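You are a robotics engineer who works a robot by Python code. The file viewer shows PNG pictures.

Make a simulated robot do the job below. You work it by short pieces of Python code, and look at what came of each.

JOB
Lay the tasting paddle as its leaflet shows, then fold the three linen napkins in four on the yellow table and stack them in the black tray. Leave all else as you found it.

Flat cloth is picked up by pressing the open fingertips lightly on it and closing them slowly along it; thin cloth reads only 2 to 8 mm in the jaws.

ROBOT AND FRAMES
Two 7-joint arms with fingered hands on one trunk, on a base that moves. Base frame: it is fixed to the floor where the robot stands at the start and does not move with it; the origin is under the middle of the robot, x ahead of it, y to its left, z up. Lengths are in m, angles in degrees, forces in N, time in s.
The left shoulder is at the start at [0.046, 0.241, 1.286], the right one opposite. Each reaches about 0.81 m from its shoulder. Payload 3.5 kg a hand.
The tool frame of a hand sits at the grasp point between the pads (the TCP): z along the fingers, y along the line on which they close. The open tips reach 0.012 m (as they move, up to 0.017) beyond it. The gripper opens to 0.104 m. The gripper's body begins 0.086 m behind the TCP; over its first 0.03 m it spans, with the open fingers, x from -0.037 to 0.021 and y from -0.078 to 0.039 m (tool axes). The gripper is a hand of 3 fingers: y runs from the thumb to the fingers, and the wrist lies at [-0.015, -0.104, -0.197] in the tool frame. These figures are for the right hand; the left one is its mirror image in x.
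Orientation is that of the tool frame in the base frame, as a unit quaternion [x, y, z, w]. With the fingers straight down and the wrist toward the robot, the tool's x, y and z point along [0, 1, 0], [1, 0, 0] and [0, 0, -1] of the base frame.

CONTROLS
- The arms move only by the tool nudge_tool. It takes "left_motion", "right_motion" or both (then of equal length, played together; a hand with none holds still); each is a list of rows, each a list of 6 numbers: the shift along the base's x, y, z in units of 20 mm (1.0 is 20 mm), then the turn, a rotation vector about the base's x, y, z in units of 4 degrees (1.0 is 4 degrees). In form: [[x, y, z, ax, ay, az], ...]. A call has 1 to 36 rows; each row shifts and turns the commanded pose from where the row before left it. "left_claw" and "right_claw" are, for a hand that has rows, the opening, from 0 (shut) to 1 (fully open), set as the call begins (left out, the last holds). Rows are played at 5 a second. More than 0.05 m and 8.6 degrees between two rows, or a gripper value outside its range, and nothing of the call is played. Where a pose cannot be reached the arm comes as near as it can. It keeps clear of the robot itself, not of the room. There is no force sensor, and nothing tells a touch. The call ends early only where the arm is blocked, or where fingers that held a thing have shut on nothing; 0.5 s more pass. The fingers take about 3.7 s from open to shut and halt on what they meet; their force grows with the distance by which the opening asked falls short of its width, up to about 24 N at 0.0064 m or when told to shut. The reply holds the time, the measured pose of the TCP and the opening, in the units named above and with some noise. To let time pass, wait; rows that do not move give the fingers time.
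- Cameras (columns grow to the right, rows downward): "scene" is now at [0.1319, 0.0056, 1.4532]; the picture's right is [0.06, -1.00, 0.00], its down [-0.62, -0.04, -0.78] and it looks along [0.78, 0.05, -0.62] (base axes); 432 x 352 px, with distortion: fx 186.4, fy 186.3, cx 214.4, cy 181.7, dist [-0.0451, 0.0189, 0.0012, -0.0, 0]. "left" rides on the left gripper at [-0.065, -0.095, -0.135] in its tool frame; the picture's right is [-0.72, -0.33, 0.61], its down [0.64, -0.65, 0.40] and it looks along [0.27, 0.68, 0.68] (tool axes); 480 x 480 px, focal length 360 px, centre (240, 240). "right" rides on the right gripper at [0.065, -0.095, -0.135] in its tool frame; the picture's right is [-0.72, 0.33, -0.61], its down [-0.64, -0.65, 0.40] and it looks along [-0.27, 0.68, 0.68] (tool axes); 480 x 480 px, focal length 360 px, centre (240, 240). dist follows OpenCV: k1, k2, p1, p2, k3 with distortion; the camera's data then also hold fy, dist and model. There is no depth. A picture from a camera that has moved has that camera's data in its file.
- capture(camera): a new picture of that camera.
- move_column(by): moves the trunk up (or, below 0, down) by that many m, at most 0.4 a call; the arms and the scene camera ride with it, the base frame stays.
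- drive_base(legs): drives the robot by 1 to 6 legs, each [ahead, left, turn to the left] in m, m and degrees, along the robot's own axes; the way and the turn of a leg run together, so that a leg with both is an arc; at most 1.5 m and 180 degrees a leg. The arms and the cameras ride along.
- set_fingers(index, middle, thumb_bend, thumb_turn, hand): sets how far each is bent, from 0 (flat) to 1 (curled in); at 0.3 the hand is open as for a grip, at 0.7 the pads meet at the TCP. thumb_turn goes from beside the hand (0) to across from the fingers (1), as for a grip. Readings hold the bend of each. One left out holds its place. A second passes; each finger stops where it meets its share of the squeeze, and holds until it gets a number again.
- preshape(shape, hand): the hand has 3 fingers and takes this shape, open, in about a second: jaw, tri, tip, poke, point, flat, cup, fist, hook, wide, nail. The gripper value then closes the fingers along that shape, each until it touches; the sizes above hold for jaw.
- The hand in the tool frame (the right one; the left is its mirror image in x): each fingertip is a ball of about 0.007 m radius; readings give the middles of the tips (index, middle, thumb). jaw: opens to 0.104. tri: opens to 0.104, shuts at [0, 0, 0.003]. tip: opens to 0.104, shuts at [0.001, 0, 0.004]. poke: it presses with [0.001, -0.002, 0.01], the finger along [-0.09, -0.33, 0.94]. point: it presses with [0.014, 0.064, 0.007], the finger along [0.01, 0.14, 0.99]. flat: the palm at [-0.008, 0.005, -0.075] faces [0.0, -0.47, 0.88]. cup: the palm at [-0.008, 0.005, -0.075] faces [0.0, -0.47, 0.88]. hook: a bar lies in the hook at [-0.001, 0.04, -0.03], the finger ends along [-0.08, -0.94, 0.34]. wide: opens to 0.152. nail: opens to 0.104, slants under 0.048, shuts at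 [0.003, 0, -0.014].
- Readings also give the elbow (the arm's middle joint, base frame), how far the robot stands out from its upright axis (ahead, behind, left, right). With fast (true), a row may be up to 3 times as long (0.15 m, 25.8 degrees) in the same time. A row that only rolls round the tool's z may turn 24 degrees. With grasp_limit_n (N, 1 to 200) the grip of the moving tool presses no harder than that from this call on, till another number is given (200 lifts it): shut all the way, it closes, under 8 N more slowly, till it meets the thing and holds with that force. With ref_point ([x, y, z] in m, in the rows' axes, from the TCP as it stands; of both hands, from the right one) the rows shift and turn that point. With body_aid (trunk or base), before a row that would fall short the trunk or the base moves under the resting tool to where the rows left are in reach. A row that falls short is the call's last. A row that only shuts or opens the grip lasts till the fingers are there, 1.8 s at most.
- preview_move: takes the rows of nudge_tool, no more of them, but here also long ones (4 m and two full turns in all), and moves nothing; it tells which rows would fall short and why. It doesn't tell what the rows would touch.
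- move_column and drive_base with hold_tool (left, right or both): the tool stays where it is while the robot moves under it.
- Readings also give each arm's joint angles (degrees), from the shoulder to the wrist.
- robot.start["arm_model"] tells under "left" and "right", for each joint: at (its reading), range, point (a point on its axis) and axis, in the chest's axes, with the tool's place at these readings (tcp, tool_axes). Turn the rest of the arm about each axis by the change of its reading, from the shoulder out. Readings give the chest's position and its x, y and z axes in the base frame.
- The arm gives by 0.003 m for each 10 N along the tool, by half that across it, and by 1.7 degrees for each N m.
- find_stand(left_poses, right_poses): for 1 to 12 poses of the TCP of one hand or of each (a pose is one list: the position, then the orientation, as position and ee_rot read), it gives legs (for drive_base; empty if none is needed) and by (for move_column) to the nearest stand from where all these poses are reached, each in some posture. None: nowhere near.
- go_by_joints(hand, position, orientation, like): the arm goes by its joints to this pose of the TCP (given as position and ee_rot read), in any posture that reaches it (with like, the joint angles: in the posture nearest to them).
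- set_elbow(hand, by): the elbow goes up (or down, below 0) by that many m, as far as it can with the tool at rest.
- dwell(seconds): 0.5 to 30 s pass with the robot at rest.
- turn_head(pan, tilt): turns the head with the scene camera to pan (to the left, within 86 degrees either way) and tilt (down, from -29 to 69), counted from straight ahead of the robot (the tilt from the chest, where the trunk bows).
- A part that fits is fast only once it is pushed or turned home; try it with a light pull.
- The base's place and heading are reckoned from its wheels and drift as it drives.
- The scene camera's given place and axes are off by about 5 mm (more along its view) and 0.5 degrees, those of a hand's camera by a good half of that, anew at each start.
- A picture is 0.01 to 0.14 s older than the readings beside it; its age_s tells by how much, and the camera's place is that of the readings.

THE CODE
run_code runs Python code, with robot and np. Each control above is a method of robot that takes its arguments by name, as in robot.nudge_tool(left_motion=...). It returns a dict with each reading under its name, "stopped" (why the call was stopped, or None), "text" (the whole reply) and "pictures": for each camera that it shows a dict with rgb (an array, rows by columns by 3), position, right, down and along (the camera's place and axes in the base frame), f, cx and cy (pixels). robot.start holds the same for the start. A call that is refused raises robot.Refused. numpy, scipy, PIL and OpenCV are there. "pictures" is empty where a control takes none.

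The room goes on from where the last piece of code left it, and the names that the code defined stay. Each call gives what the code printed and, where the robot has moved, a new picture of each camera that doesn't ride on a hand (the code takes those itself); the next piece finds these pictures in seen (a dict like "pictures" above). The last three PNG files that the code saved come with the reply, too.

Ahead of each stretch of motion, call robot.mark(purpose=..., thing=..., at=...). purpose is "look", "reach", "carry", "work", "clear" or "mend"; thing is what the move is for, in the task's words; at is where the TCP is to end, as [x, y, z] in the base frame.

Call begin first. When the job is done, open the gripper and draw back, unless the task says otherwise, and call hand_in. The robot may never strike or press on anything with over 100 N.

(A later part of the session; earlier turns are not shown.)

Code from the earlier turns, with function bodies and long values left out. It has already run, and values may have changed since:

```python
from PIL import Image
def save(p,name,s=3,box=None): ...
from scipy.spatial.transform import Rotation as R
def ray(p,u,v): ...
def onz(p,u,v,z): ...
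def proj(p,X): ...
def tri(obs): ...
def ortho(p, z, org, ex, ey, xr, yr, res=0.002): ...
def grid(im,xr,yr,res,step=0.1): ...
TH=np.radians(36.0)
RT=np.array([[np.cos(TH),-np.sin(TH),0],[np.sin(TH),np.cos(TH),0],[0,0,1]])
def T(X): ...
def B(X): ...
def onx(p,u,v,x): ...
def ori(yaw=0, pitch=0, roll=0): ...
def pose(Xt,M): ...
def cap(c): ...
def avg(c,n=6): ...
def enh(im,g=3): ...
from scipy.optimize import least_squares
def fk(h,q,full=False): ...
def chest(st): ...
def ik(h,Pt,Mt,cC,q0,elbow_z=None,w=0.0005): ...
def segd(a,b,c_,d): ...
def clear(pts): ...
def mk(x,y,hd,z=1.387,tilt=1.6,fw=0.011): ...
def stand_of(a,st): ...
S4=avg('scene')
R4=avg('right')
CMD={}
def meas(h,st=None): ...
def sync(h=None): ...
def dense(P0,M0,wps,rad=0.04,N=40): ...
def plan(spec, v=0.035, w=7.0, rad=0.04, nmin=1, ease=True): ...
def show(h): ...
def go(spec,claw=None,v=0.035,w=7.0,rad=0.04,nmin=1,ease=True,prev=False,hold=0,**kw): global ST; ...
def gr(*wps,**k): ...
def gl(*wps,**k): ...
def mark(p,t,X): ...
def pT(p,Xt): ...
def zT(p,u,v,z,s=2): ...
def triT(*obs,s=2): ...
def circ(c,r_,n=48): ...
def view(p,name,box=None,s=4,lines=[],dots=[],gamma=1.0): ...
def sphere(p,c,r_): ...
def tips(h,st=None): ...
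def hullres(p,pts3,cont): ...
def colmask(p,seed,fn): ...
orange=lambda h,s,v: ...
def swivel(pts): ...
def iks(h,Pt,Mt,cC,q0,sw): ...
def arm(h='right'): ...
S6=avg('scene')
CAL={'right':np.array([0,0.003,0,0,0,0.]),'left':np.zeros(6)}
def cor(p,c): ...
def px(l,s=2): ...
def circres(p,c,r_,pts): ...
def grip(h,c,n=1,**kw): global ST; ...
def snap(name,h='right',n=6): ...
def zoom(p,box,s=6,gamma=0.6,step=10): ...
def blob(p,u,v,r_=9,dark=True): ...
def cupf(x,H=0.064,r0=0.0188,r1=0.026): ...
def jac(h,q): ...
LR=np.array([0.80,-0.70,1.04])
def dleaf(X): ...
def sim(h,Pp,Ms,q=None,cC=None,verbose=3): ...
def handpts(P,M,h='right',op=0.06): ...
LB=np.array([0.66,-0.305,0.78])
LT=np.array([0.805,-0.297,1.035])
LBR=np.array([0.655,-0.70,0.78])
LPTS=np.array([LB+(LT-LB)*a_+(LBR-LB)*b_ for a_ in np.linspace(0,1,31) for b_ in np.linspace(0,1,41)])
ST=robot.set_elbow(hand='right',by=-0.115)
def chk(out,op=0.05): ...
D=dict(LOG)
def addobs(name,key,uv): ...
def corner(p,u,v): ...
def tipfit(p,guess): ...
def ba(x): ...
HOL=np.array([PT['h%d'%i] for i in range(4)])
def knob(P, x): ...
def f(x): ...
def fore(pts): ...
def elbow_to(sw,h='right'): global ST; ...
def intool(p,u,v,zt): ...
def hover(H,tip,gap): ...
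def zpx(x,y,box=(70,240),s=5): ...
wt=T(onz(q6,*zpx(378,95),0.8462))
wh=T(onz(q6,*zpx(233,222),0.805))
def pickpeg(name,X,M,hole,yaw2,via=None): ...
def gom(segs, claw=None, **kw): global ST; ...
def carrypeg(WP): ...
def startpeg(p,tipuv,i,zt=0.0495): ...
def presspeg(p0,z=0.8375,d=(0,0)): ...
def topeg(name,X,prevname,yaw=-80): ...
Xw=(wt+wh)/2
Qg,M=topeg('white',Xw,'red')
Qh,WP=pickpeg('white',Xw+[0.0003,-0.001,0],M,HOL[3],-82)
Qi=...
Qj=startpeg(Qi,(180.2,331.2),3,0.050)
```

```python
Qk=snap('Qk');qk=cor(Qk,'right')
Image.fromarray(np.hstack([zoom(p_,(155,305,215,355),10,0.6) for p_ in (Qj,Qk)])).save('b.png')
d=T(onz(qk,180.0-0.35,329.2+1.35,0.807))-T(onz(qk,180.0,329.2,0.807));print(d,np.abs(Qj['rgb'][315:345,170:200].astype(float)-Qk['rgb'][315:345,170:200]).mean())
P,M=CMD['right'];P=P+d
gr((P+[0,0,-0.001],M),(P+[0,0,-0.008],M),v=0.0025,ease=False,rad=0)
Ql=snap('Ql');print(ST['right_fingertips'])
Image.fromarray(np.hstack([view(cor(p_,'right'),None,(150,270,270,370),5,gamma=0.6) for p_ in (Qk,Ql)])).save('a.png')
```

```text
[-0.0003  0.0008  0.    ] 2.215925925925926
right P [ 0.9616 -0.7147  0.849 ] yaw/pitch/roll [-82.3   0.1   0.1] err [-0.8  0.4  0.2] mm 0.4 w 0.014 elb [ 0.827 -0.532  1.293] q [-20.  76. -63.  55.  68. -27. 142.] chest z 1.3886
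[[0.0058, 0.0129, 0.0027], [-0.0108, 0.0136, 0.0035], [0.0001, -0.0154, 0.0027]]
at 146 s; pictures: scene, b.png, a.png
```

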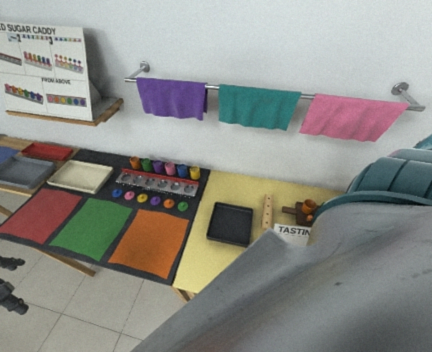

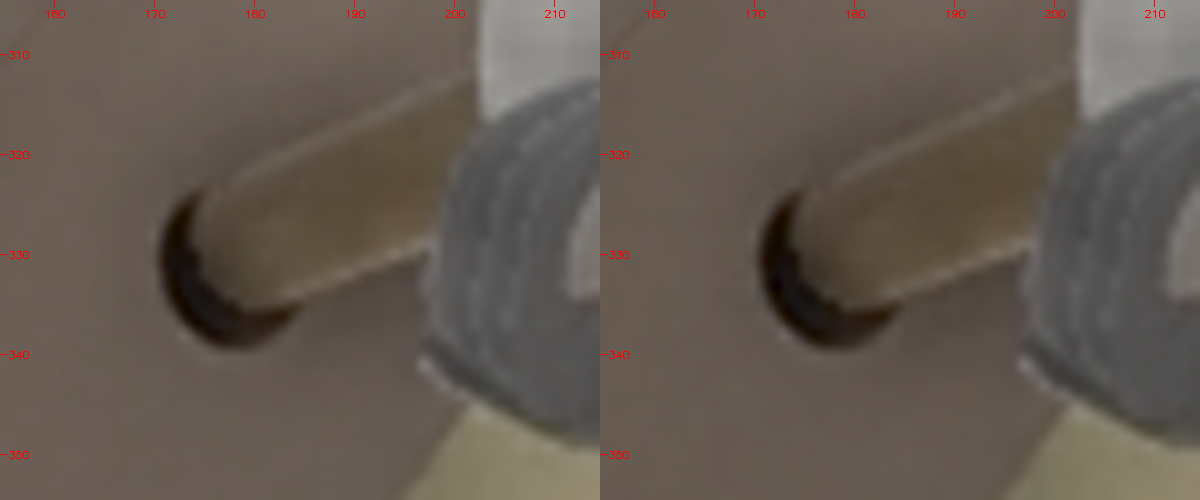

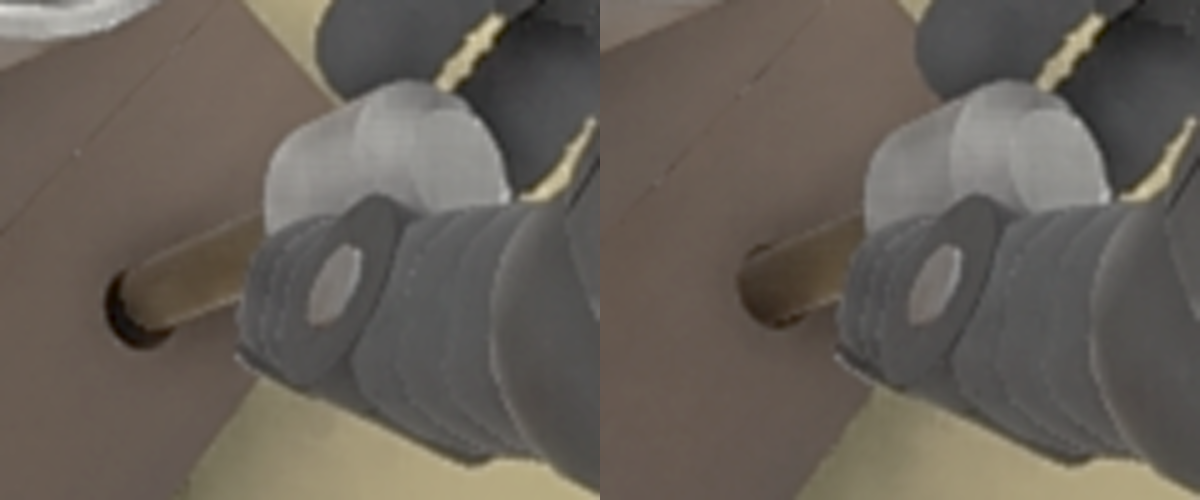

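```python
Qm=presspeg(Ql,0.838,(0.0003,0))
P,M0=CMD['right']
print('contact',meas('right')[0][2]-P[2])
mark('clear','white peg',(0.98,-0.36,0.95))
grip('right',0.40)
WP=[(P+[0,0,0.07],M0),((0.985,-0.40,0.945),ori(-50))]
out=plan({'right':WP},rad=0.03);sim('right',*out['right'][1:],verbose=3)
gr(*WP,rad=0.03)
Qn=snap('Qn');view(Qn,'b.png',None,2,gamma=0.8);
```

```text
right P [ 0.9633 -0.7151  0.8399] yaw/pitch/roll [-82.3   0.3   0.2] err [0.5 0.1 1.9] mm 0.5 w 0.0138 elb [ 0.822 -0.531  1.28 ] q [-19.  73. -62.  51.  69. -27. 138.] chest z 1.3886
[[0.0058, 0.0125, 0.0042], [-0.0108, 0.0136, 0.0035], [0.0009, -0.0139, 0.0035]]
contact 0.0019000000000000128
None t 148.6 [[0.0058, 0.0272, 0.0041], [-0.0112, 0.0281, 0.0041], [-0.0003, -0.0292, 0.003]] [0.54, 0.54, 0.54, 1.0]
right P [ 0.9627 -0.7145  0.8384] yaw/pitch/roll [-82.3   0.1   0.1] err [-0.1  0.7  0.4] mm 0.4 w 0.0402 elb [ 0.822 -0.531  1.279] q [-19.  73. -62.  51.  69. -27. 138.] chest z 1.3886
0 [ 0.963 -0.715  0.838] [-19.  73. -62.  51.  70. -27. 137.] err 0.000 sw 172 elb [ 0.82 -0.53  1.28] leaf: fore 0.120 hand 0.132 cam 0.222
3 [ 0.964 -0.694  0.91 ] [-26.  92. -64.  76.  59. -25. 159.] err 0.000 sw -178 elb [ 0.86 -0.52  1.37] leaf: fore 0.148 hand 0.140 cam 0.211
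6 [ 0.971 -0.598  0.922] [-22.  97. -59.  94.  43. -40. 168.] err 0.000 sw 171 elb [ 0.87 -0.51  1.39] leaf: fore 0.146 hand 0.136 cam 0.198
9 [ 0.978 -0.503  0.933] [-18.  96. -50. 105.  39. -55. 163.] err 0.000 sw 153 elb [ 0.87 -0.51  1.39] leaf: fore 0.145 hand 0.134 cam 0.187
12 [ 0.984 -0.411  0.944] [-12.  89. -41. 111.  36. -72. 150.] err 0.000 sw 129 elb [ 0.86 -0.51  1.36] leaf: fore 0.147 hand 0.135 cam 0.176
13 [ 0.985 -0.4    0.945] [-11.  87. -40. 111.  35. -74. 149.] err 0.000 sw 125 elb [ 0.86 -0.51  1.35] leaf: fore 0.148 hand 0.135 cam 0.175
right P [ 0.9848 -0.3992  0.945 ] yaw/pitch/roll [-50.1   0.2  -0.1] err [-0.2  0.8  0. ] mm 0.3 w 0.0405 elb [ 0.863 -0.511  1.349] q [ -9.  87. -41. 111.  35. -75. 148.] chest z 1.3886
at 152 s; pictures: scene, a.png, b.png
```

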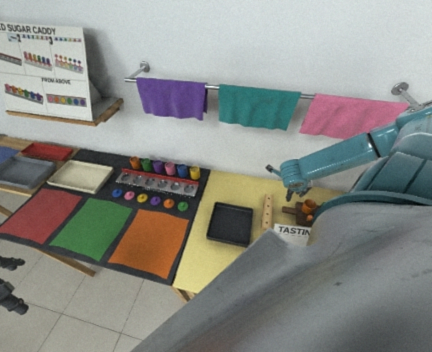

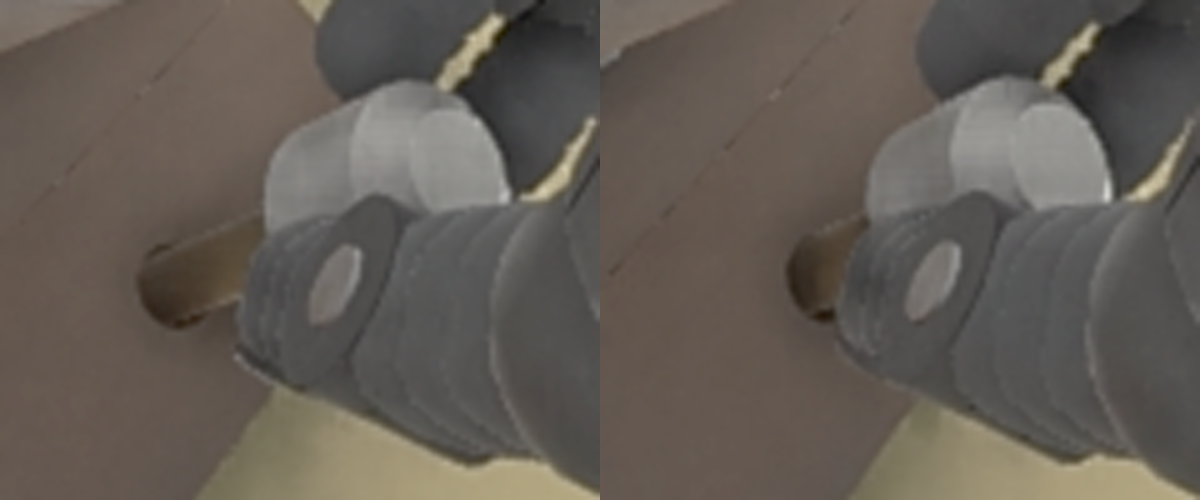

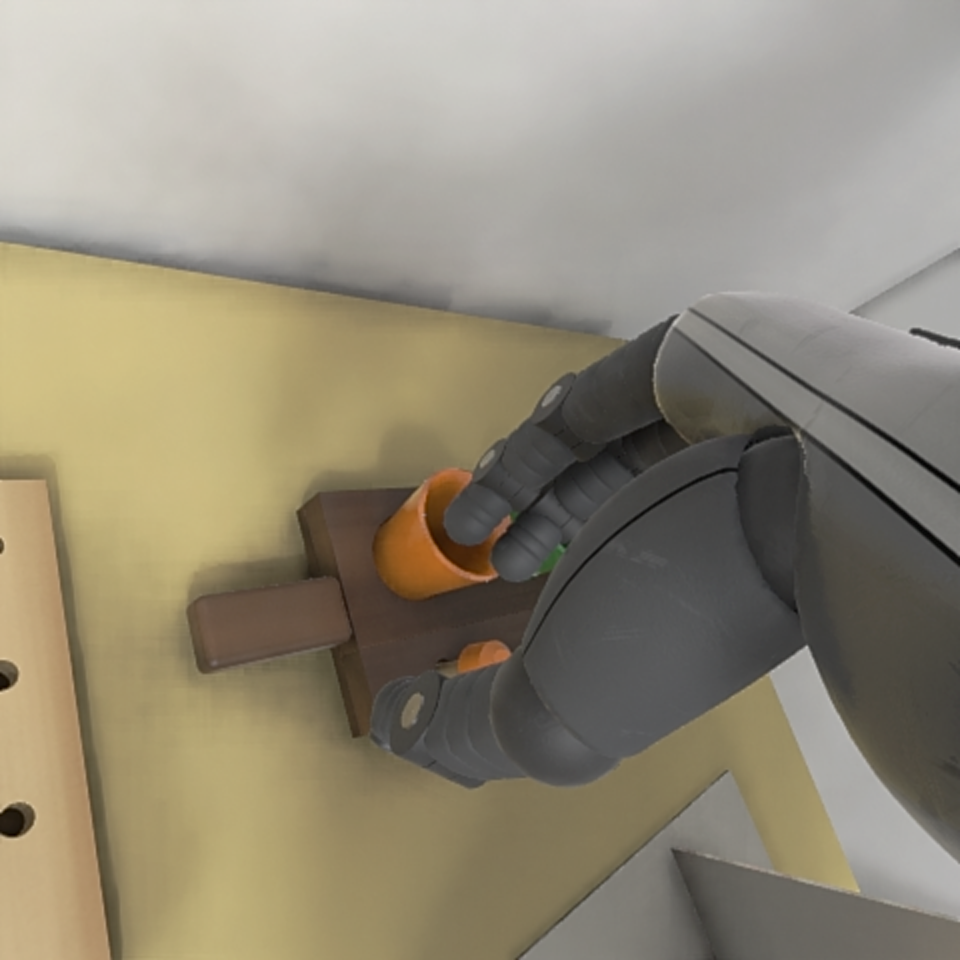

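```python
def basepose(st=None):
    st=st or ST;x,y,h=st['robot x, y, heading'];return T([x,y,0]),h-np.degrees(TH)
b0,hd=basepose();print(b0,hd)
def rf(X): return b0+R.from_euler('z',hd,degrees=True).apply(X)
s6=S6
print('rail from S6 & R4 (earlier stand)');
r4=cor(R4,'right');print(triT((r4,693,51),(S4,286*2/3,376*2/3)))
for u,v in [(657,253),(903,276),(657,362),(861,390),(411,234),(622,246),(439,350),(608,361),(948,282),(1228,310)]: print(T(np.array(S6['position'])) if False else '',onx(S6,u/3,v/3,1.12))
WR=[((0.93,-0.15,1.0),ori(0)),(rf((0.60,-0.10,1.38)),ori(hd,45))]
PL,ML=CMD['left']=meas('left')
WL=[(rf((0.50,0.19,1.17)),ori(hd,15)),(rf((0.60,0.10,1.38)),ori(hd,45))]
out=go({'right':WR,'left':WL},prev=True,rad=0.08,v=0.04,w=7.5)
q=sim('right',*out['right'][1:],verbose=3);q=sim('left',*out['left'][1:],verbose=5)
```

```text
[ 0.4161 -0.2027  0.    ] 50.099999999999994
rail from S6 & R4 (earlier stand)
(array([1.1104, 0.2104, 1.167 ]), [0.0007, 0.0007])
 [ 1.12   -0.0736  1.2879]
 [ 1.12   -0.3278  1.2854]
 [ 1.12   -0.076   1.1572]
 [ 1.12   -0.3247  1.1479]
 [1.12   0.2063 1.2907]
 [ 1.12   -0.0358  1.2925]
 [1.12   0.2147 1.145 ]
 [ 1.12   -0.0139  1.1519]
 [ 1.12   -0.373   1.2835]
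 [ 1.12   -0.6366  1.28  ]
21 every row is in reach
left fingertips at the last pose, as now bent (base frame): [[0.406, 0.729, 1.418], [0.389, 0.731, 1.418], [0.394, 0.646, 1.336]]
right fingertips at the last pose, as now bent (base frame): [[0.591, 0.695, 1.396], [0.608, 0.695, 1.396], [0.594, 0.655, 1.357]]
0 [ 0.985 -0.4    0.945] [ -9.  87. -41. 111.  35. -74. 149.] err 0.000 sw 125 elb [ 0.86 -0.51  1.35] leaf: fore 0.148 hand 0.135 cam 0.175
3 [ 0.964 -0.306  0.966] [ -2.  78. -39. 120.  25. -86. 133.] err 0.000 sw 105 elb [ 0.86 -0.5   1.31] leaf: fore 0.146 hand 0.114 cam 0.161
6 [ 0.94  -0.196  0.992] [ 11.  66. -42. 125.  17. -93. 110.] err 0.000 sw 83 elb [ 0.86 -0.47  1.25] leaf: fore 0.177 hand 0.142 cam 0.208
9 [ 0.923 -0.102  1.053] [  25.   56.  -46.  129.   11. -100.   95.] err 0.000 sw 69 elb [ 0.86 -0.41  1.22] leaf: fore 0.197 hand 0.214 cam 0.282
12 [ 0.911 -0.023  1.14 ] [  39.   47.  -50.  132.    6. -106.   84.] err 0.000 sw 61 elb [ 0.88 -0.35  1.22] leaf: fore 0.200 hand 0.301 cam 0.359
15 [0.899 0.056 1.228] [  52.   38.  -53.  129.    3. -104.   74.] err 0.000 sw 59 elb [ 0.88 -0.28  1.24] leaf: fore 0.222 hand 0.391 cam 0.434
18 [0.887 0.134 1.315] [ 64.  30. -55. 120.   3. -95.  65.] err 0.000 sw 59 elb [ 0.88 -0.22  1.28] leaf: fore 0.266 hand 0.470 cam 0.505
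21 [0.878 0.193 1.38 ] [ 72.  25. -55. 111.   4. -84.  58.] err 0.000 sw 60 elb [ 0.88 -0.19  1.31] leaf: fore 0.305 hand 0.521 cam 0.559
0 [0.526 0.286 1.062] [ 13.  19. -12. 122.  12. -92.  20.] err 0.000 sw -23 elb [0.24 0.1  1.11] leaf: fore 0.661 hand 0.640 cam 0.575
5 [0.57  0.297 1.134] [ 22.  16. -15. 125.   7. -94.  21.] err 0.000 sw -20 elb [0.28 0.12 1.12] leaf: fore 0.654 hand 0.643 cam 0.573
10 [0.62  0.307 1.216] [ 32.  12. -19. 124.   1. -94.  23.] err 0.000 sw -20 elb [0.33 0.14 1.15] leaf: fore 0.645 hand 0.648 cam 0.576
15 [0.671 0.314 1.296] [ 42.   7. -24. 119.  -6. -90.  24.] err 0.000 sw -20 elb [0.37 0.16 1.18] leaf: fore 0.636 hand 0.655 cam 0.584
20 [0.721 0.321 1.374] [ 52.   3. -27. 111. -11. -82.  26.] err 0.000 sw -22 elb [0.41 0.17 1.21] leaf: fore 0.630 hand 0.661 cam 0.600
21 [0.724 0.322 1.38 ] [ 52.   2. -27. 110. -12. -81.  26.] err 0.000 sw -22 elb [0.41 0.17 1.22] leaf: fore 0.630 hand 0.661 cam 0.602
at 152 s; pictures: scene
```

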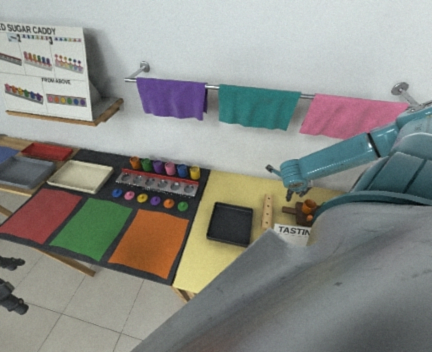

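```python
mark('reach','teal linen napkin',(1.12,-0.30,1.29))
go({'right':WR,'left':WL},rad=0.08,v=0.04,w=7.5,claw=0.55)
d=R.from_euler('z',-hd,degrees=True).apply(np.array([0.33,-0.148,0])-b0);th=-53.0
v_=R.from_euler('z',-th/2,degrees=True).apply(d)/np.sinc(np.radians(th)/2/np.pi);print(v_)
ST=robot.drive_base(legs=[[float(v_[0]),float(v_[1]),th]]);print(ST['stopped'],basepose())
ST=robot.move_column(by=-0.08);print(ST['stopped'],ST['chest position'],ST['chest axes'])
ST=robot.turn_head(pan=0,tilt=48);sync();show('left');show('right')
SA=avg('scene');LA=snap('LA','left');RA=snap('RA')
save(SA,'s.png',3);save(LA,'l.png',2);save(RA,'r.png',2)
```

```text
right P [0.8772 0.1944 1.379 ] yaw/pitch/roll [49.9 45.3 -0. ] err [-0.5  1.  -1. ] mm 0.4 w 0.0554 elb [ 0.879 -0.189  1.309] q [ 72.  25. -56. 110.   4. -84.  59.] chest z 1.3885
left P [0.7245 0.3214 1.3794] yaw/pitch/roll [50.4 45.  -0.1] err [ 0.2 -0.3 -0.6] mm 0.3 w 0.057 elb [0.386 0.209 1.244] q [ 58.  12. -37. 110.  -6. -83.  39.] chest z 1.3885
[-0.0591  0.0877  0.    ]
None (array([ 0.3341, -0.1452,  0.    ]), np.float64(-1.8999999999999986))
None [0.3705, 0.0914, 1.3087] [[0.8254, 0.5614, -0.0597], [-0.5624, 0.8269, 0.0], [0.0494, 0.0336, 0.9982]]
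left P [ 0.9306 -0.0624  1.2997] yaw/pitch/roll [-1.6 45.1 -0.1] err [0. 0. 0.] mm 0.0 w 0.057 elb [0.621 0.063 1.124] q [ 51.  -3. -23. 113. -15. -82.  21.] chest z 1.3086
right P [ 0.9248 -0.2613  1.2991] yaw/pitch/roll [-2.1 45.3  0. ] err [0. 0. 0.] mm 0.0 w 0.0554 elb [ 0.619 -0.414  1.143] q [ 56.   7. -31. 113. -10. -84.  32.] chest z 1.3086
at 163 s; pictures: scene, s.png, l.png, r.png
```

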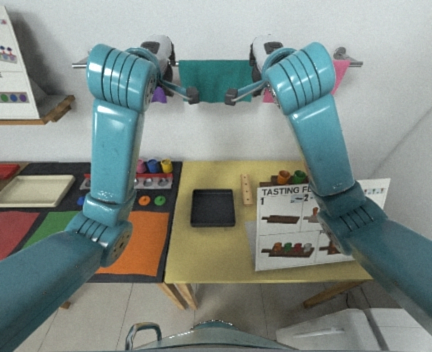

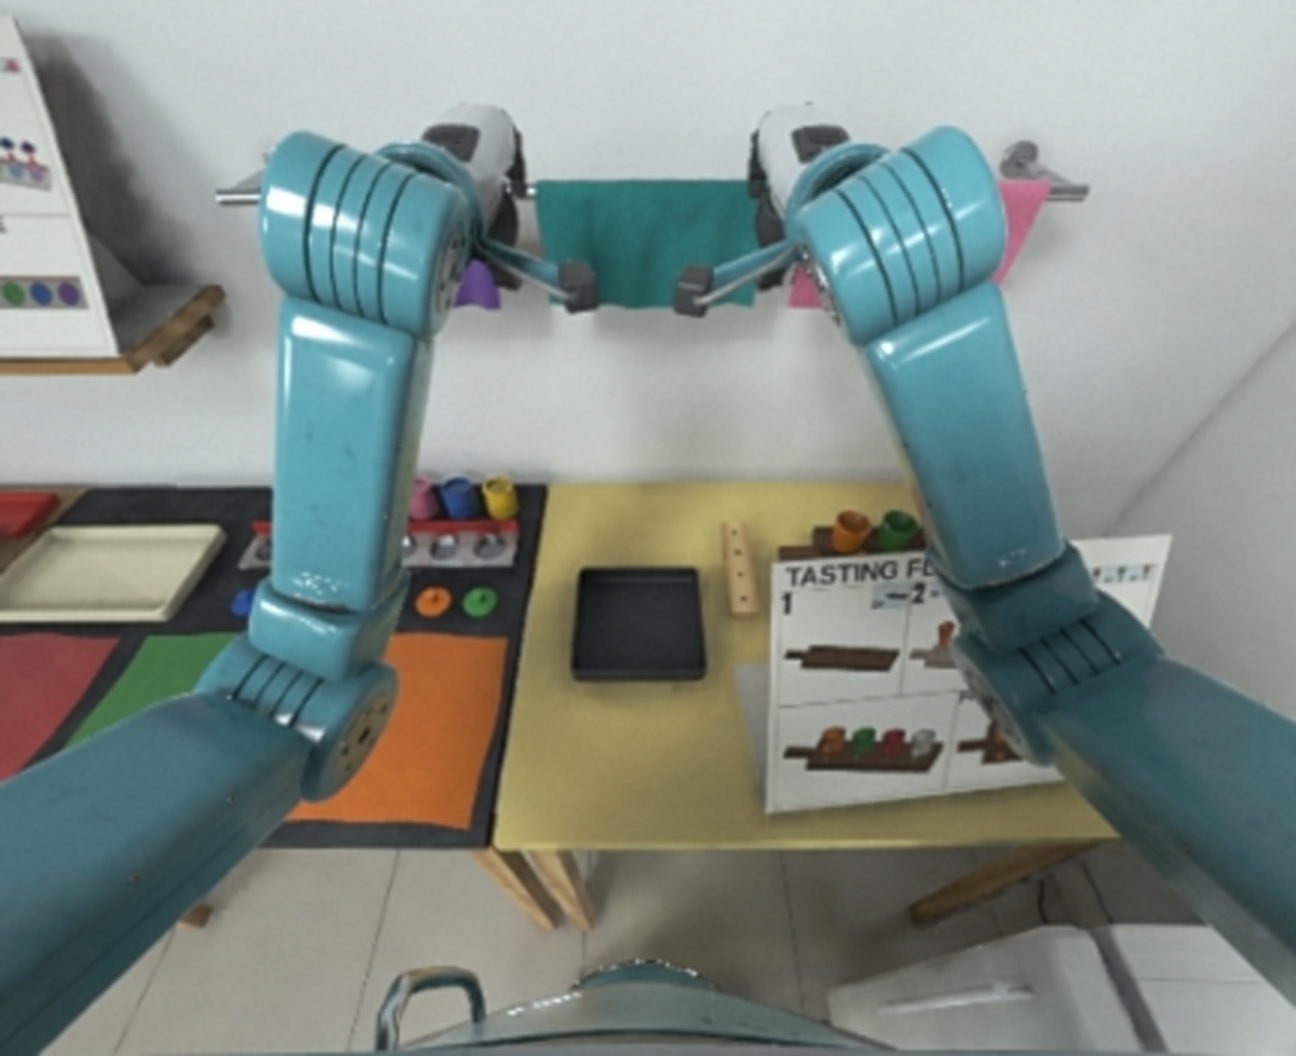

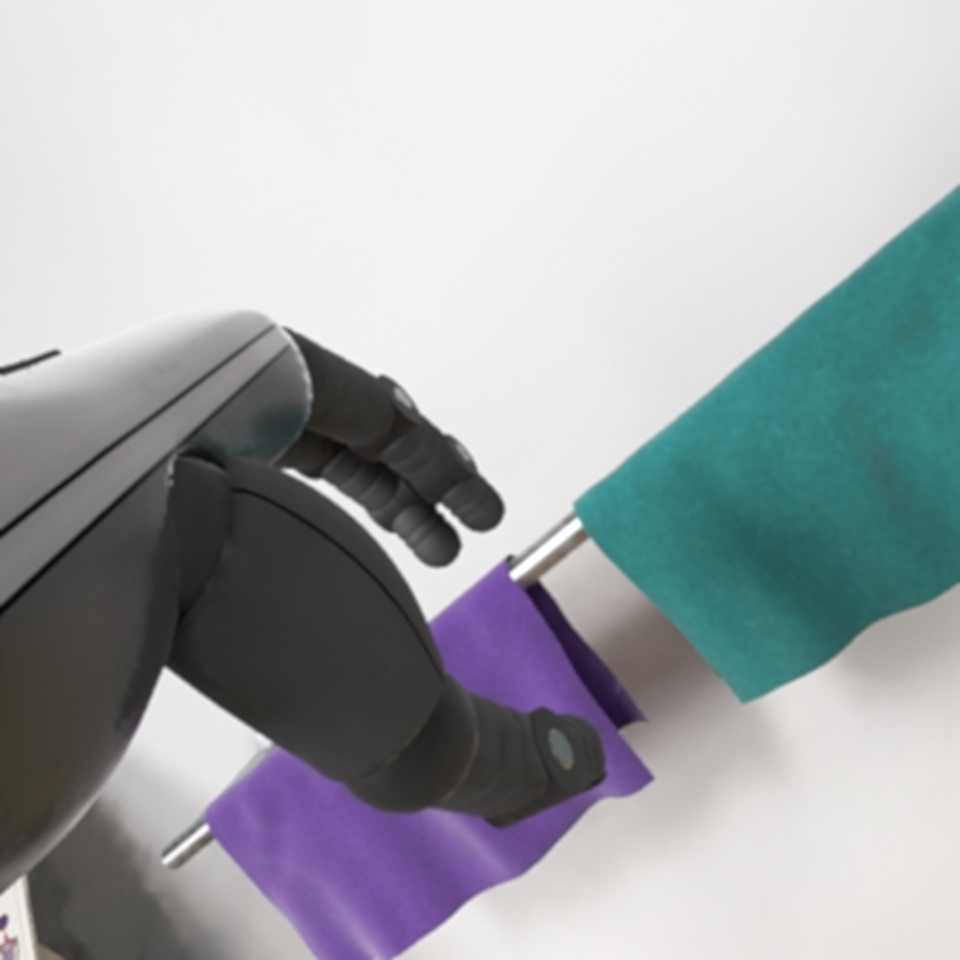

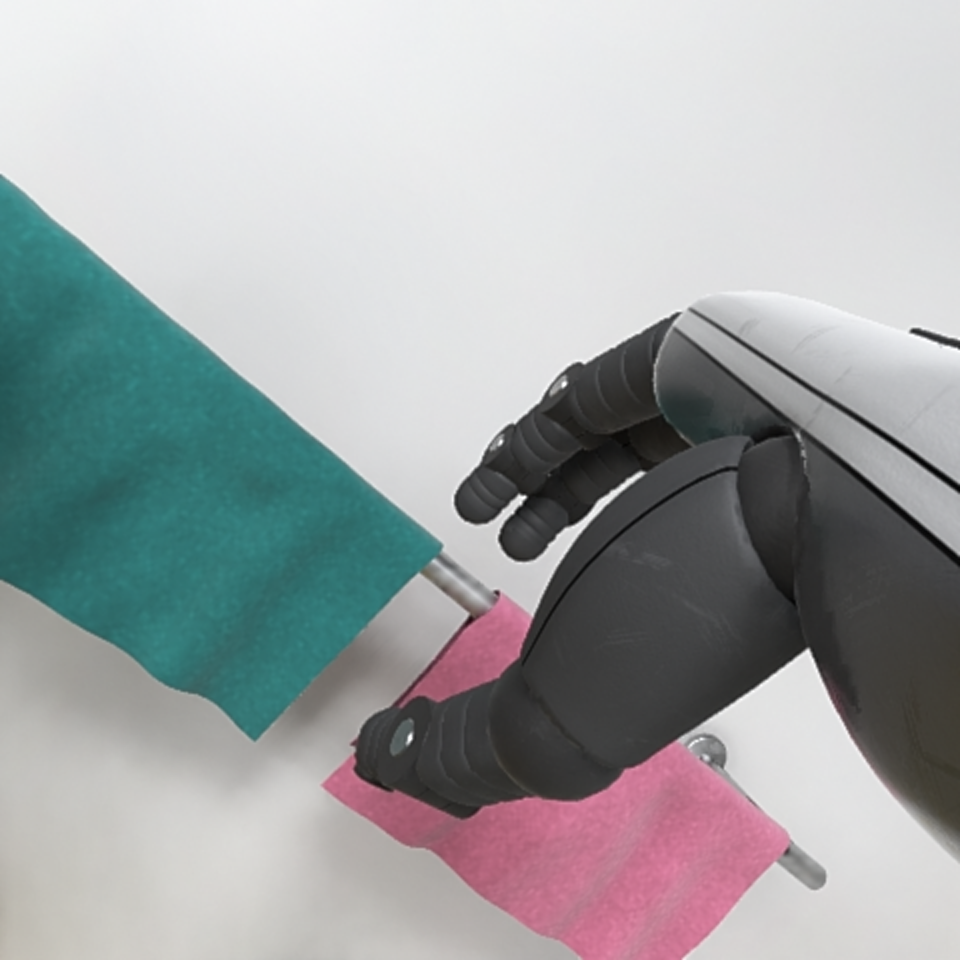

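```python
ra_=cor(RA,'right')
# left camera: first offset from the fingertips
def tipfit2(p,guess,a0,a1):
    from scipy.ndimage import map_coordinates as mc
    g=p['rgb'].astype(float).mean(2);guess=np.array(guess,float)
    for it in range(2):
        pts=[]
        for a_ in np.radians(np.arange(a0,a1,8)):
            rr_=np.arange(7,18,0.1);vals=mc(g,[guess[1]+rr_*np.sin(a_),guess[0]+rr_*np.cos(a_)],order=1);i=np.argmax(np.gradient(vals));pts.append(guess+rr_[i]*np.array([np.cos(a_),np.sin(a_)]))
        pts=np.array(pts);s=least_squares(lambda x:np.linalg.norm(pts-x[:2],axis=1)-x[2],[*guess,12],loss='soft_l1',f_scale=0.3);guess=s.x[:2]
    return s.x
tl=tips('left');print(ST['left_fingertips'],ST['right_fingertips'])
for j,g_ in ((0,(240,254)),(1,(217.5,271.5))): print('left',tipfit2(LA,g_,-20,110),pT(LA,tl[j]))
tr=tips('right')
for j,g_ in ((0,(239,250)),(1,(261,269))): print('right',tipfit2(RA,g_,70,200),pT(ra_,tr[j]))
def S3x(u,v): return (u*2/3,v*2/3)
print('teal RB',triT((ra_,255,741),(SA,*S3x(753,306))),'pink LB',triT((ra_,322,785),(SA,*S3x(790,307))),'rail end',triT((ra_,817,879),(SA,*S3x(1087,192))),'pink RT',triT((ra_,789,838),(SA,*S3x(1050,181))))
print('teal LB',triT((LA,745,703),(SA,*S3x(553,308))),'purple RB',triT((LA,654,777),(SA,*S3x(501,308))),'teal LT',triT((LA,575,502),(SA,*S3x(535,181))),'rail end',triT((LA,168,862),(SA,*S3x(218,197))))
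for nm,uv,z in [('tbl FL',(496,843),0.7825),('tbl F',(1100,836),0.7825),('tbl BL',(549,484),0.7825),('tbl B',(910,483),0.7825),('tray FL',(571,670),0.805),('tray FR',(707,670),0.805),('tray BL',(579,568),0.805),('tray BR',(699,568),0.805),('leaf BL',(767,813),0.785),('flap',(736,666),0.785),('leaf TL',(772,563),1.035),('or',(472,828),0.785),('or2',(505,639),0.785)]: print(nm,zT(SA,*uv,z,3))
A=RA['rgb'][180:300,20:140];Bq=D['Rs']['rgb'][80:200,10:130]
save(np.vstack([np.hstack([A,Bq]),np.hstack([enh(A,5),enh(Bq,5)])]),'a.png',5)
```

```text
[[-0.0057, 0.035, 0.0041], [0.0107, 0.0356, 0.0037], [-0.0002, -0.0359, 0.0026]] [[0.006, 0.0351, 0.0043], [-0.0115, 0.0349, 0.0037], [0.0004, -0.0365, 0.0022]]
left [240.2621 254.2083  11.1646] [240.0371 256.815 ]
left [217.9609 271.797   11.4795] [218.2904 274.1535]
right [238.6439 249.9085  12.039 ] [237.4444 251.1544]
right [261.4723 268.1121  12.4353] [260.0362 270.2111]
teal RB (array([ 1.0555, -0.2875,  1.181 ]), [0.0008, 0.0008]) pink LB (array([ 1.0891, -0.3395,  1.1641]), [0.0007, 0.0007]) rail end (array([ 1.0893, -0.6309,  1.2837]), [0.0027, 0.0027]) pink RT (array([ 1.0821, -0.5816,  1.2942]), [0.004, 0.004])
teal LB (array([ 1.2096, -0.0455,  1.1148]), [0.0026, 0.0026]) purple RB (array([1.1539, 0.0124, 1.1391]), [0.0, 0.0]) teal LT (array([ 1.128 , -0.0582,  1.2887]), [0.0041, 0.0041]) rail end (array([1.1358, 0.2878, 1.2786]), [0.0015, 0.0015])
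tbl FL [0.6221 0.0124 0.7825]
tbl F [ 0.6037 -0.6678  0.7825]
tbl BL [1.2179 0.0009 0.7825]
tbl B [ 1.2009 -0.6595  0.7825]
tray FL [ 0.8242 -0.0628  0.805 ]
tray FR [ 0.8184 -0.2417  0.805 ]
tray BL [ 0.9988 -0.0655  0.805 ]
tray BR [ 0.9928 -0.2481  0.805 ]
leaf BL [ 0.6434 -0.2938  0.785 ]
flap [ 0.8344 -0.2848  0.785 ]
leaf TL [ 0.8068 -0.2861  1.035 ]
or [0.6377 0.0411 0.785 ]
or2 [0.8878 0.0361 0.785 ]
at 163 s; pictures: a.png
```

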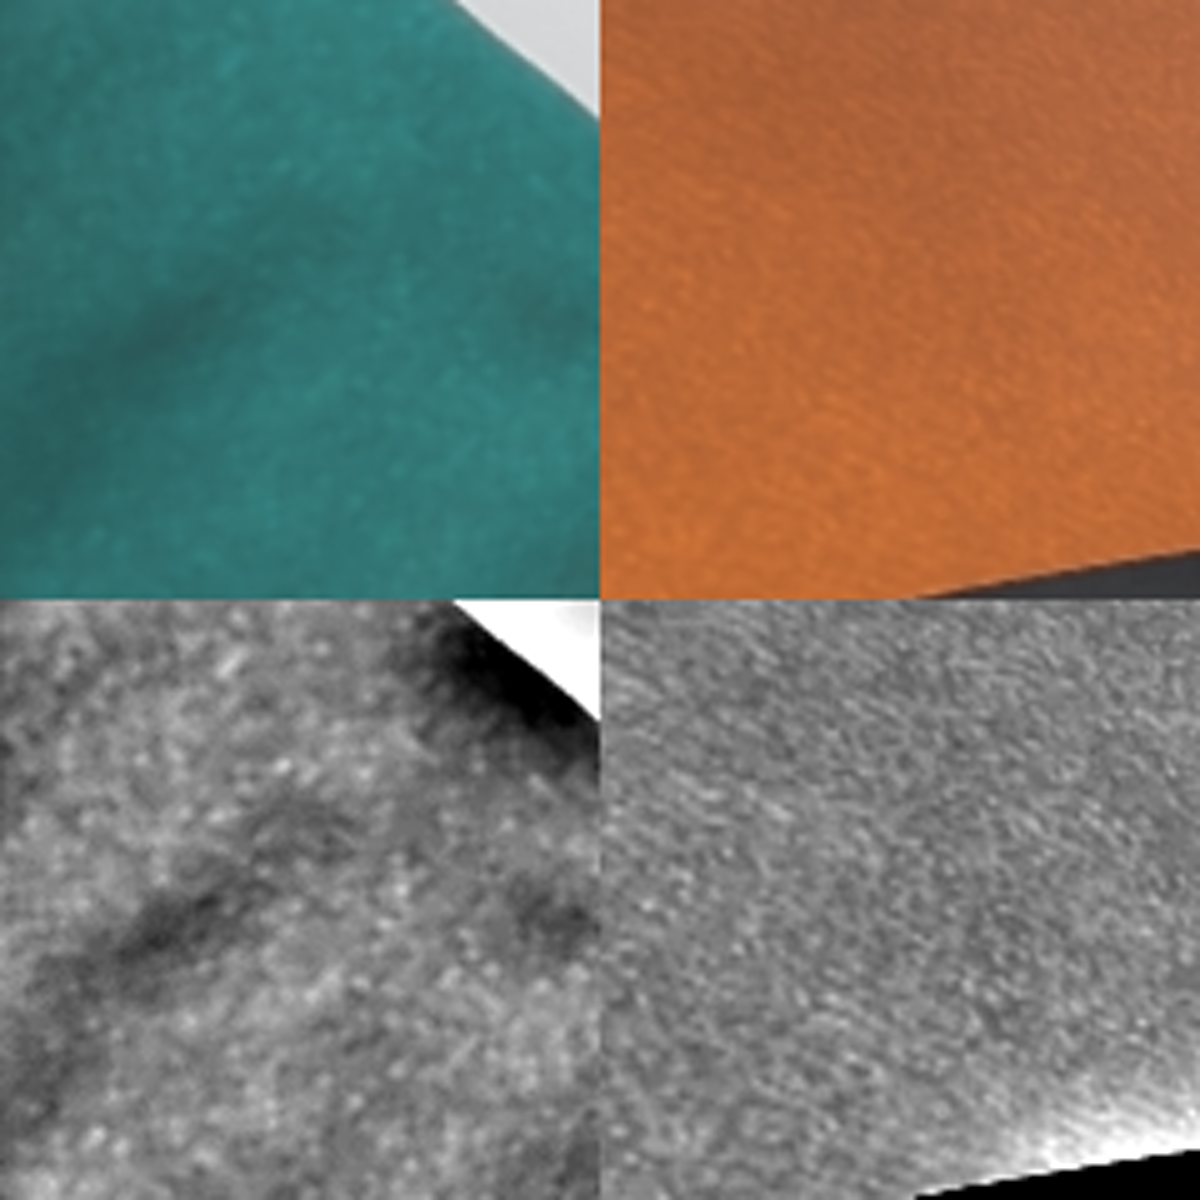

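```python
def setTH(deg):
    global TH,RT
    TH=np.radians(deg);RT=np.array([[np.cos(TH),-np.sin(TH),0],[np.sin(TH),np.cos(TH),0],[0,0,1]]);sync()
setTH(34.5)
def setleaf(BL,TL):
    global LB,LT,LBR,LR,LPTS
    LB=np.array(BL);LT=np.array(TL);LBR=LB+[0.005,-0.42,0];LR=LT+[0.005,-0.42,0]
    LPTS=np.array([LB+(LT-LB)*a_+(LBR-LB)*b_ for a_ in np.linspace(0,1,31) for b_ in np.linspace(0,1,43)])
setleaf([0.651,-0.277,0.785],[0.814,-0.265,1.035])
CAL['left']=np.array([0,0.0012,0,0,0,0.])
print(basepose())
mark('reach','teal linen napkin',(1.11,-0.252,1.285))
M=ori(0,40)
out=go({'right':[((1.04,-0.252,1.35),M)],'left':[((1.04,-0.052,1.35),M)]},prev=True)
go({'right':[((1.04,-0.252,1.35),M)],'left':[((1.04,-0.052,1.35),M)]},claw=0.5)
SB=avg('scene');LB_=snap('LB','left');RB=snap('RB')
save(LB_,'l.png',2);save(RB,'r.png',2)
```

```text
(array([ 0.3377, -0.1363,  0.    ]), np.float64(-0.3999999999999986))
5 every row is in reach
left fingertips at the last pose, as now bent (base frame): [[0.914, 0.558, 1.369], [0.905, 0.572, 1.37], [0.865, 0.531, 1.324]]
right fingertips at the last pose, as now bent (base frame): [[1.021, 0.403, 1.37], [1.03, 0.389, 1.37], [0.978, 0.366, 1.324]]
right P [ 1.0396 -0.2522  1.3501] yaw/pitch/roll [-0.2 40.   0.1] err [-0.4 -0.2  0.1] mm 0.2 w 0.0516 elb [ 0.672 -0.415  1.258] q [ 80.  11. -39.  78.   8. -71.  37.] chest z 1.3083
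left P [ 1.0393 -0.053   1.3498] yaw/pitch/roll [ 0.1 39.7  0.2] err [-0.7 -1.  -0.2] mm 0.4 w 0.0513 elb [0.677 0.113 1.258] q [ 80.   5. -38.  76.   4. -73.  36.] chest z 1.3083
at 165 s; pictures: scene, l.png, r.png
```

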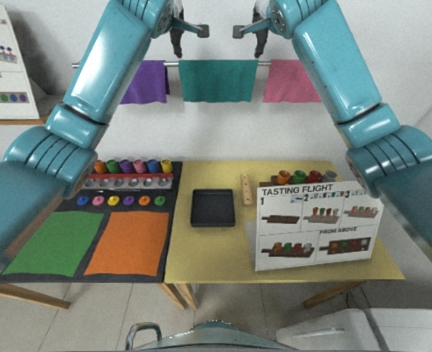

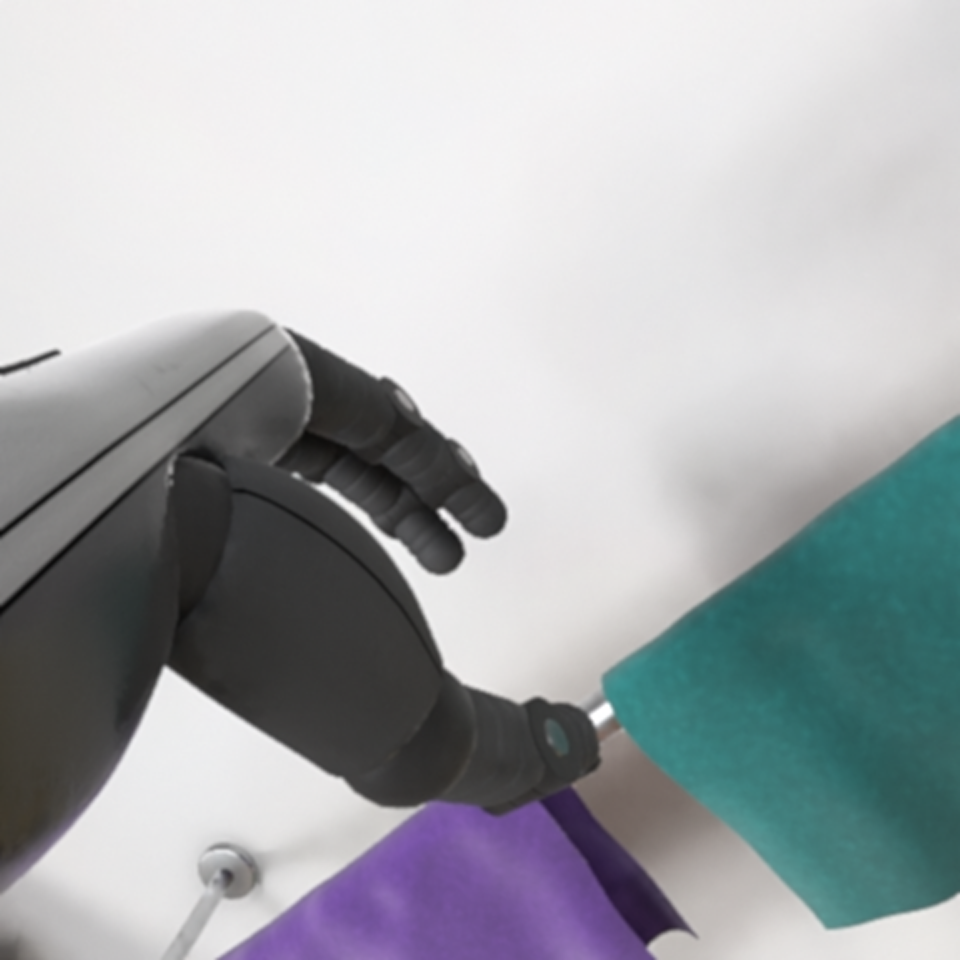

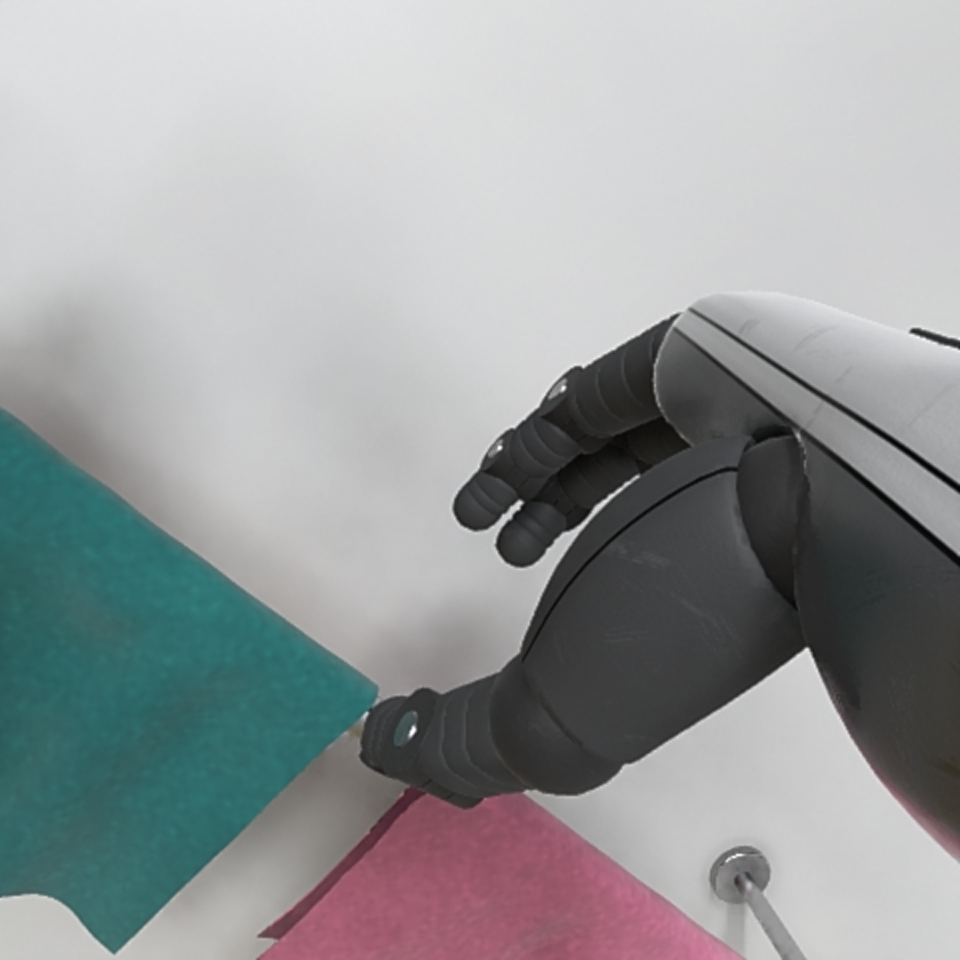

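```python
la,lb,rb_=cor(LA,'left'),cor(LB_,'left'),cor(RB,'right')
print('teal RB',triT((ra_,255,741),(rb_,114,953)),'\nteal RT',triT((ra_,443,545),(rb_,379,687)),'\nteal LB',triT((la,745,703),(lb,828,928)),'\nteal LT',triT((la,575,502),(lb,604,675)))
print('pink back LB',triT((ra_,350,744),(rb_,258,937)),'\npurple back RB',triT((la,649,721),(lb,700,940)),'\nmount R',triT((ra_,706,752),(rb_,740,876)))
print('teal back LB?',onx(la,718/2,678/2,1.13),'purple front RB',onx(la,654/2,777/2,1.108),'pink front LB',onx(ra_,322/2,785/2,1.108))
# rail axis and radius from its bare stretches
for nm,p_,uv in [('L',la,[(575,512),(586,536),(511,569),(524,587)]),('R',ra_,[(438,553),(421,573),(496,595),(480,618),(826,873),(812,890)]),('LB',lb,[(605,693),(622,727)])]:
    for x in (1.11,1.125): print(nm,x,[onx(p_,u/2,v/2,x)[1:].round(4) for u,v in uv])
Image.fromarray(np.hstack([zoom(LA,(240,230,400,400),4,0.8),zoom(RA,(110,250,270,420),4,0.8)])).save('a.png')
save(SB,'s.png',6,(110,40,340,120))
```

```text
teal RB (array([ 1.0973, -0.2696,  1.1633]), [0.0002, 0.0002]) 
teal RT (array([ 1.113 , -0.2803,  1.2911]), [0.0003, 0.0003]) 
teal LB (array([ 1.1111, -0.0321,  1.1641]), [0.0004, 0.0004]) 
teal LT (array([ 1.1156, -0.0347,  1.2899]), [0.0002, 0.0002])
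pink back LB (array([ 1.1141, -0.3145,  1.1811]), [0.0, 0.0]) 
purple back RB (array([1.1165, 0.0117, 1.1812]), [0.0001, 0.0001]) 
mount R (array([ 1.214 , -0.575 ,  1.2875]), [0.0013, 0.0013])
teal back LB? [ 1.13   -0.0268  1.1729] purple front RB [1.108  0.0263 1.1601] pink front LB [ 1.108  -0.3156  1.1582]
L 1.11 [array([-0.0324,  1.2866]), array([-0.0286,  1.2743]), array([0.0109, 1.2851]), array([0.012 , 1.2741])]
L 1.125 [array([-0.0294,  1.2848]), array([-0.0254,  1.272 ]), array([0.0158, 1.2833]), array([0.017 , 1.2718])]
R 1.11 [array([-0.2809,  1.2868]), array([-0.2811,  1.2736]), array([-0.3194,  1.2891]), array([-0.3212,  1.2747]), array([-0.6128,  1.287 ]), array([-0.6133,  1.2732])]
R 1.125 [array([-0.2856,  1.2851]), array([-0.2859,  1.2714]), array([-0.3259,  1.2876]), array([-0.3277,  1.2725]), array([-0.632 ,  1.2854]), array([-0.6325,  1.2709])]
LB 1.11 [array([-0.0326,  1.2866]), array([-0.0284,  1.2729])]
LB 1.125 [array([-0.027 ,  1.2797]), array([-0.0225,  1.2651])]
at 165 s; pictures: a.png, s.png
```

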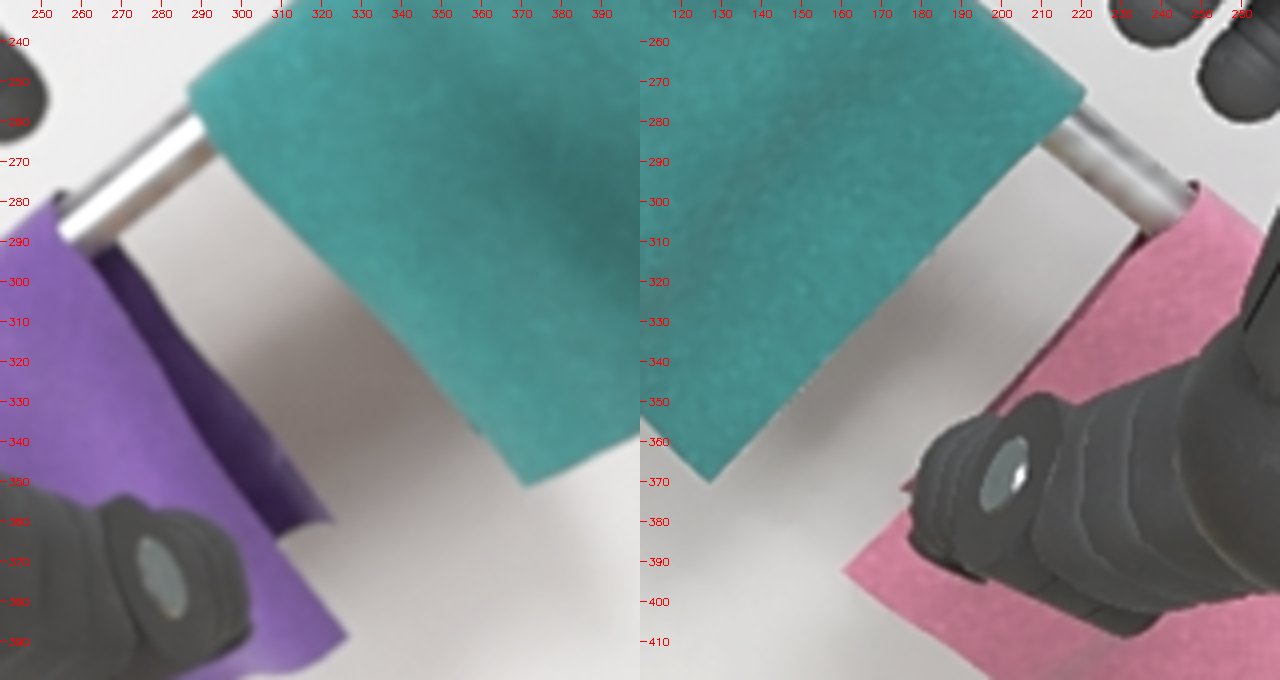

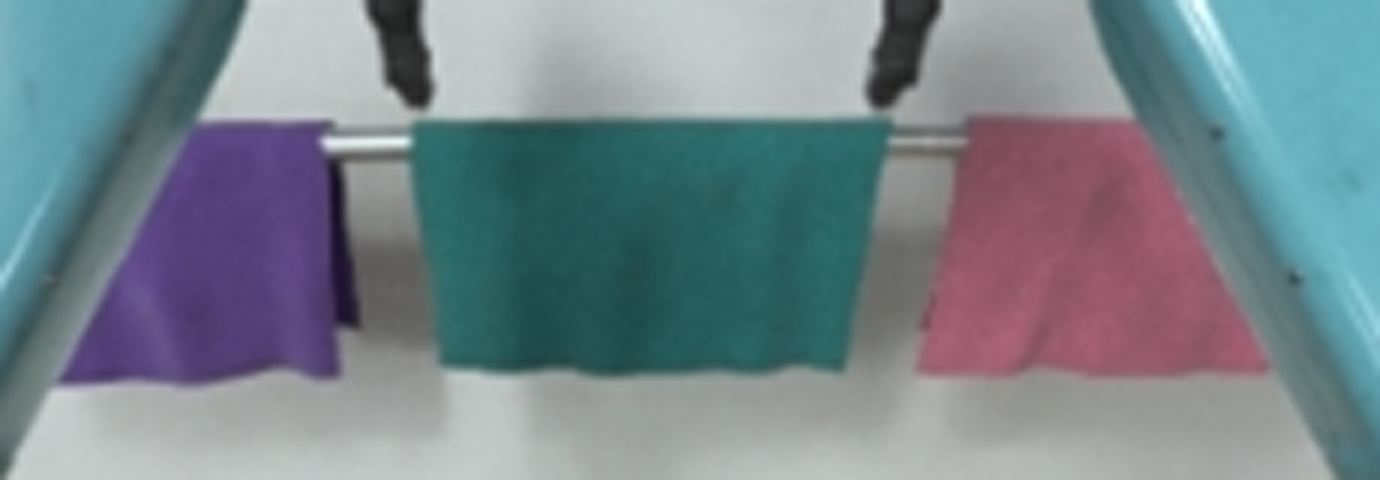

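```python
def both(c,n=1,**kw):
    global ST
    ST=robot.nudge_tool(left_motion=[[0]*6]*n,right_motion=[[0]*6]*n,left_claw=float(c),right_claw=float(c),**kw);print(ST['stopped'],'t',ST['time_s']);show('left');show('right');return ST
def two(name='a.png',box=(100,130,400,430),s=2.4,g=0.8):
    pl=snap('L','left',3);pr=snap('R','right',3)
    bl=(480-box[2],box[1],480-box[0],box[3])
    Image.fromarray(np.hstack([view(pl,None,bl,s,gamma=g),view(pr,None,box,s,gamma=g)])).save(name);return pl,pr
RAIL=np.array([1.110,0,1.280]);M=ori(0,42);zt=M[:,2]
PR=RAIL+[0,-0.258,0]-0.0075*zt;PL=RAIL+[0.001,-0.056,0]-0.0075*zt
go({'right':[(PR-0.04*zt,M),(PR,M)],'left':[(PL-0.04*zt,M),(PL,M)]},v=0.02,claw=0.45,rad=0.02)
two('a.png');
```

```text
right P [ 1.1049 -0.2579  1.2855] yaw/pitch/roll [-0.1 41.8  0.1] err [-0.1  0.1 -0.1] mm 0.2 w 0.0467 elb [ 0.672 -0.395  1.246] q [ 78.   7. -40.  60.   3. -52.  38.] chest z 1.3084
left P [ 1.1056 -0.0568  1.2853] yaw/pitch/roll [ 0.1 41.6  0.3] err [-0.4 -0.8 -0.3] mm 0.5 w 0.0467 elb [0.677 0.089 1.252] q [ 79.   1. -39.  55.  -3. -52.  40.] chest z 1.3084
at 167 s; pictures: scene, a.png
```

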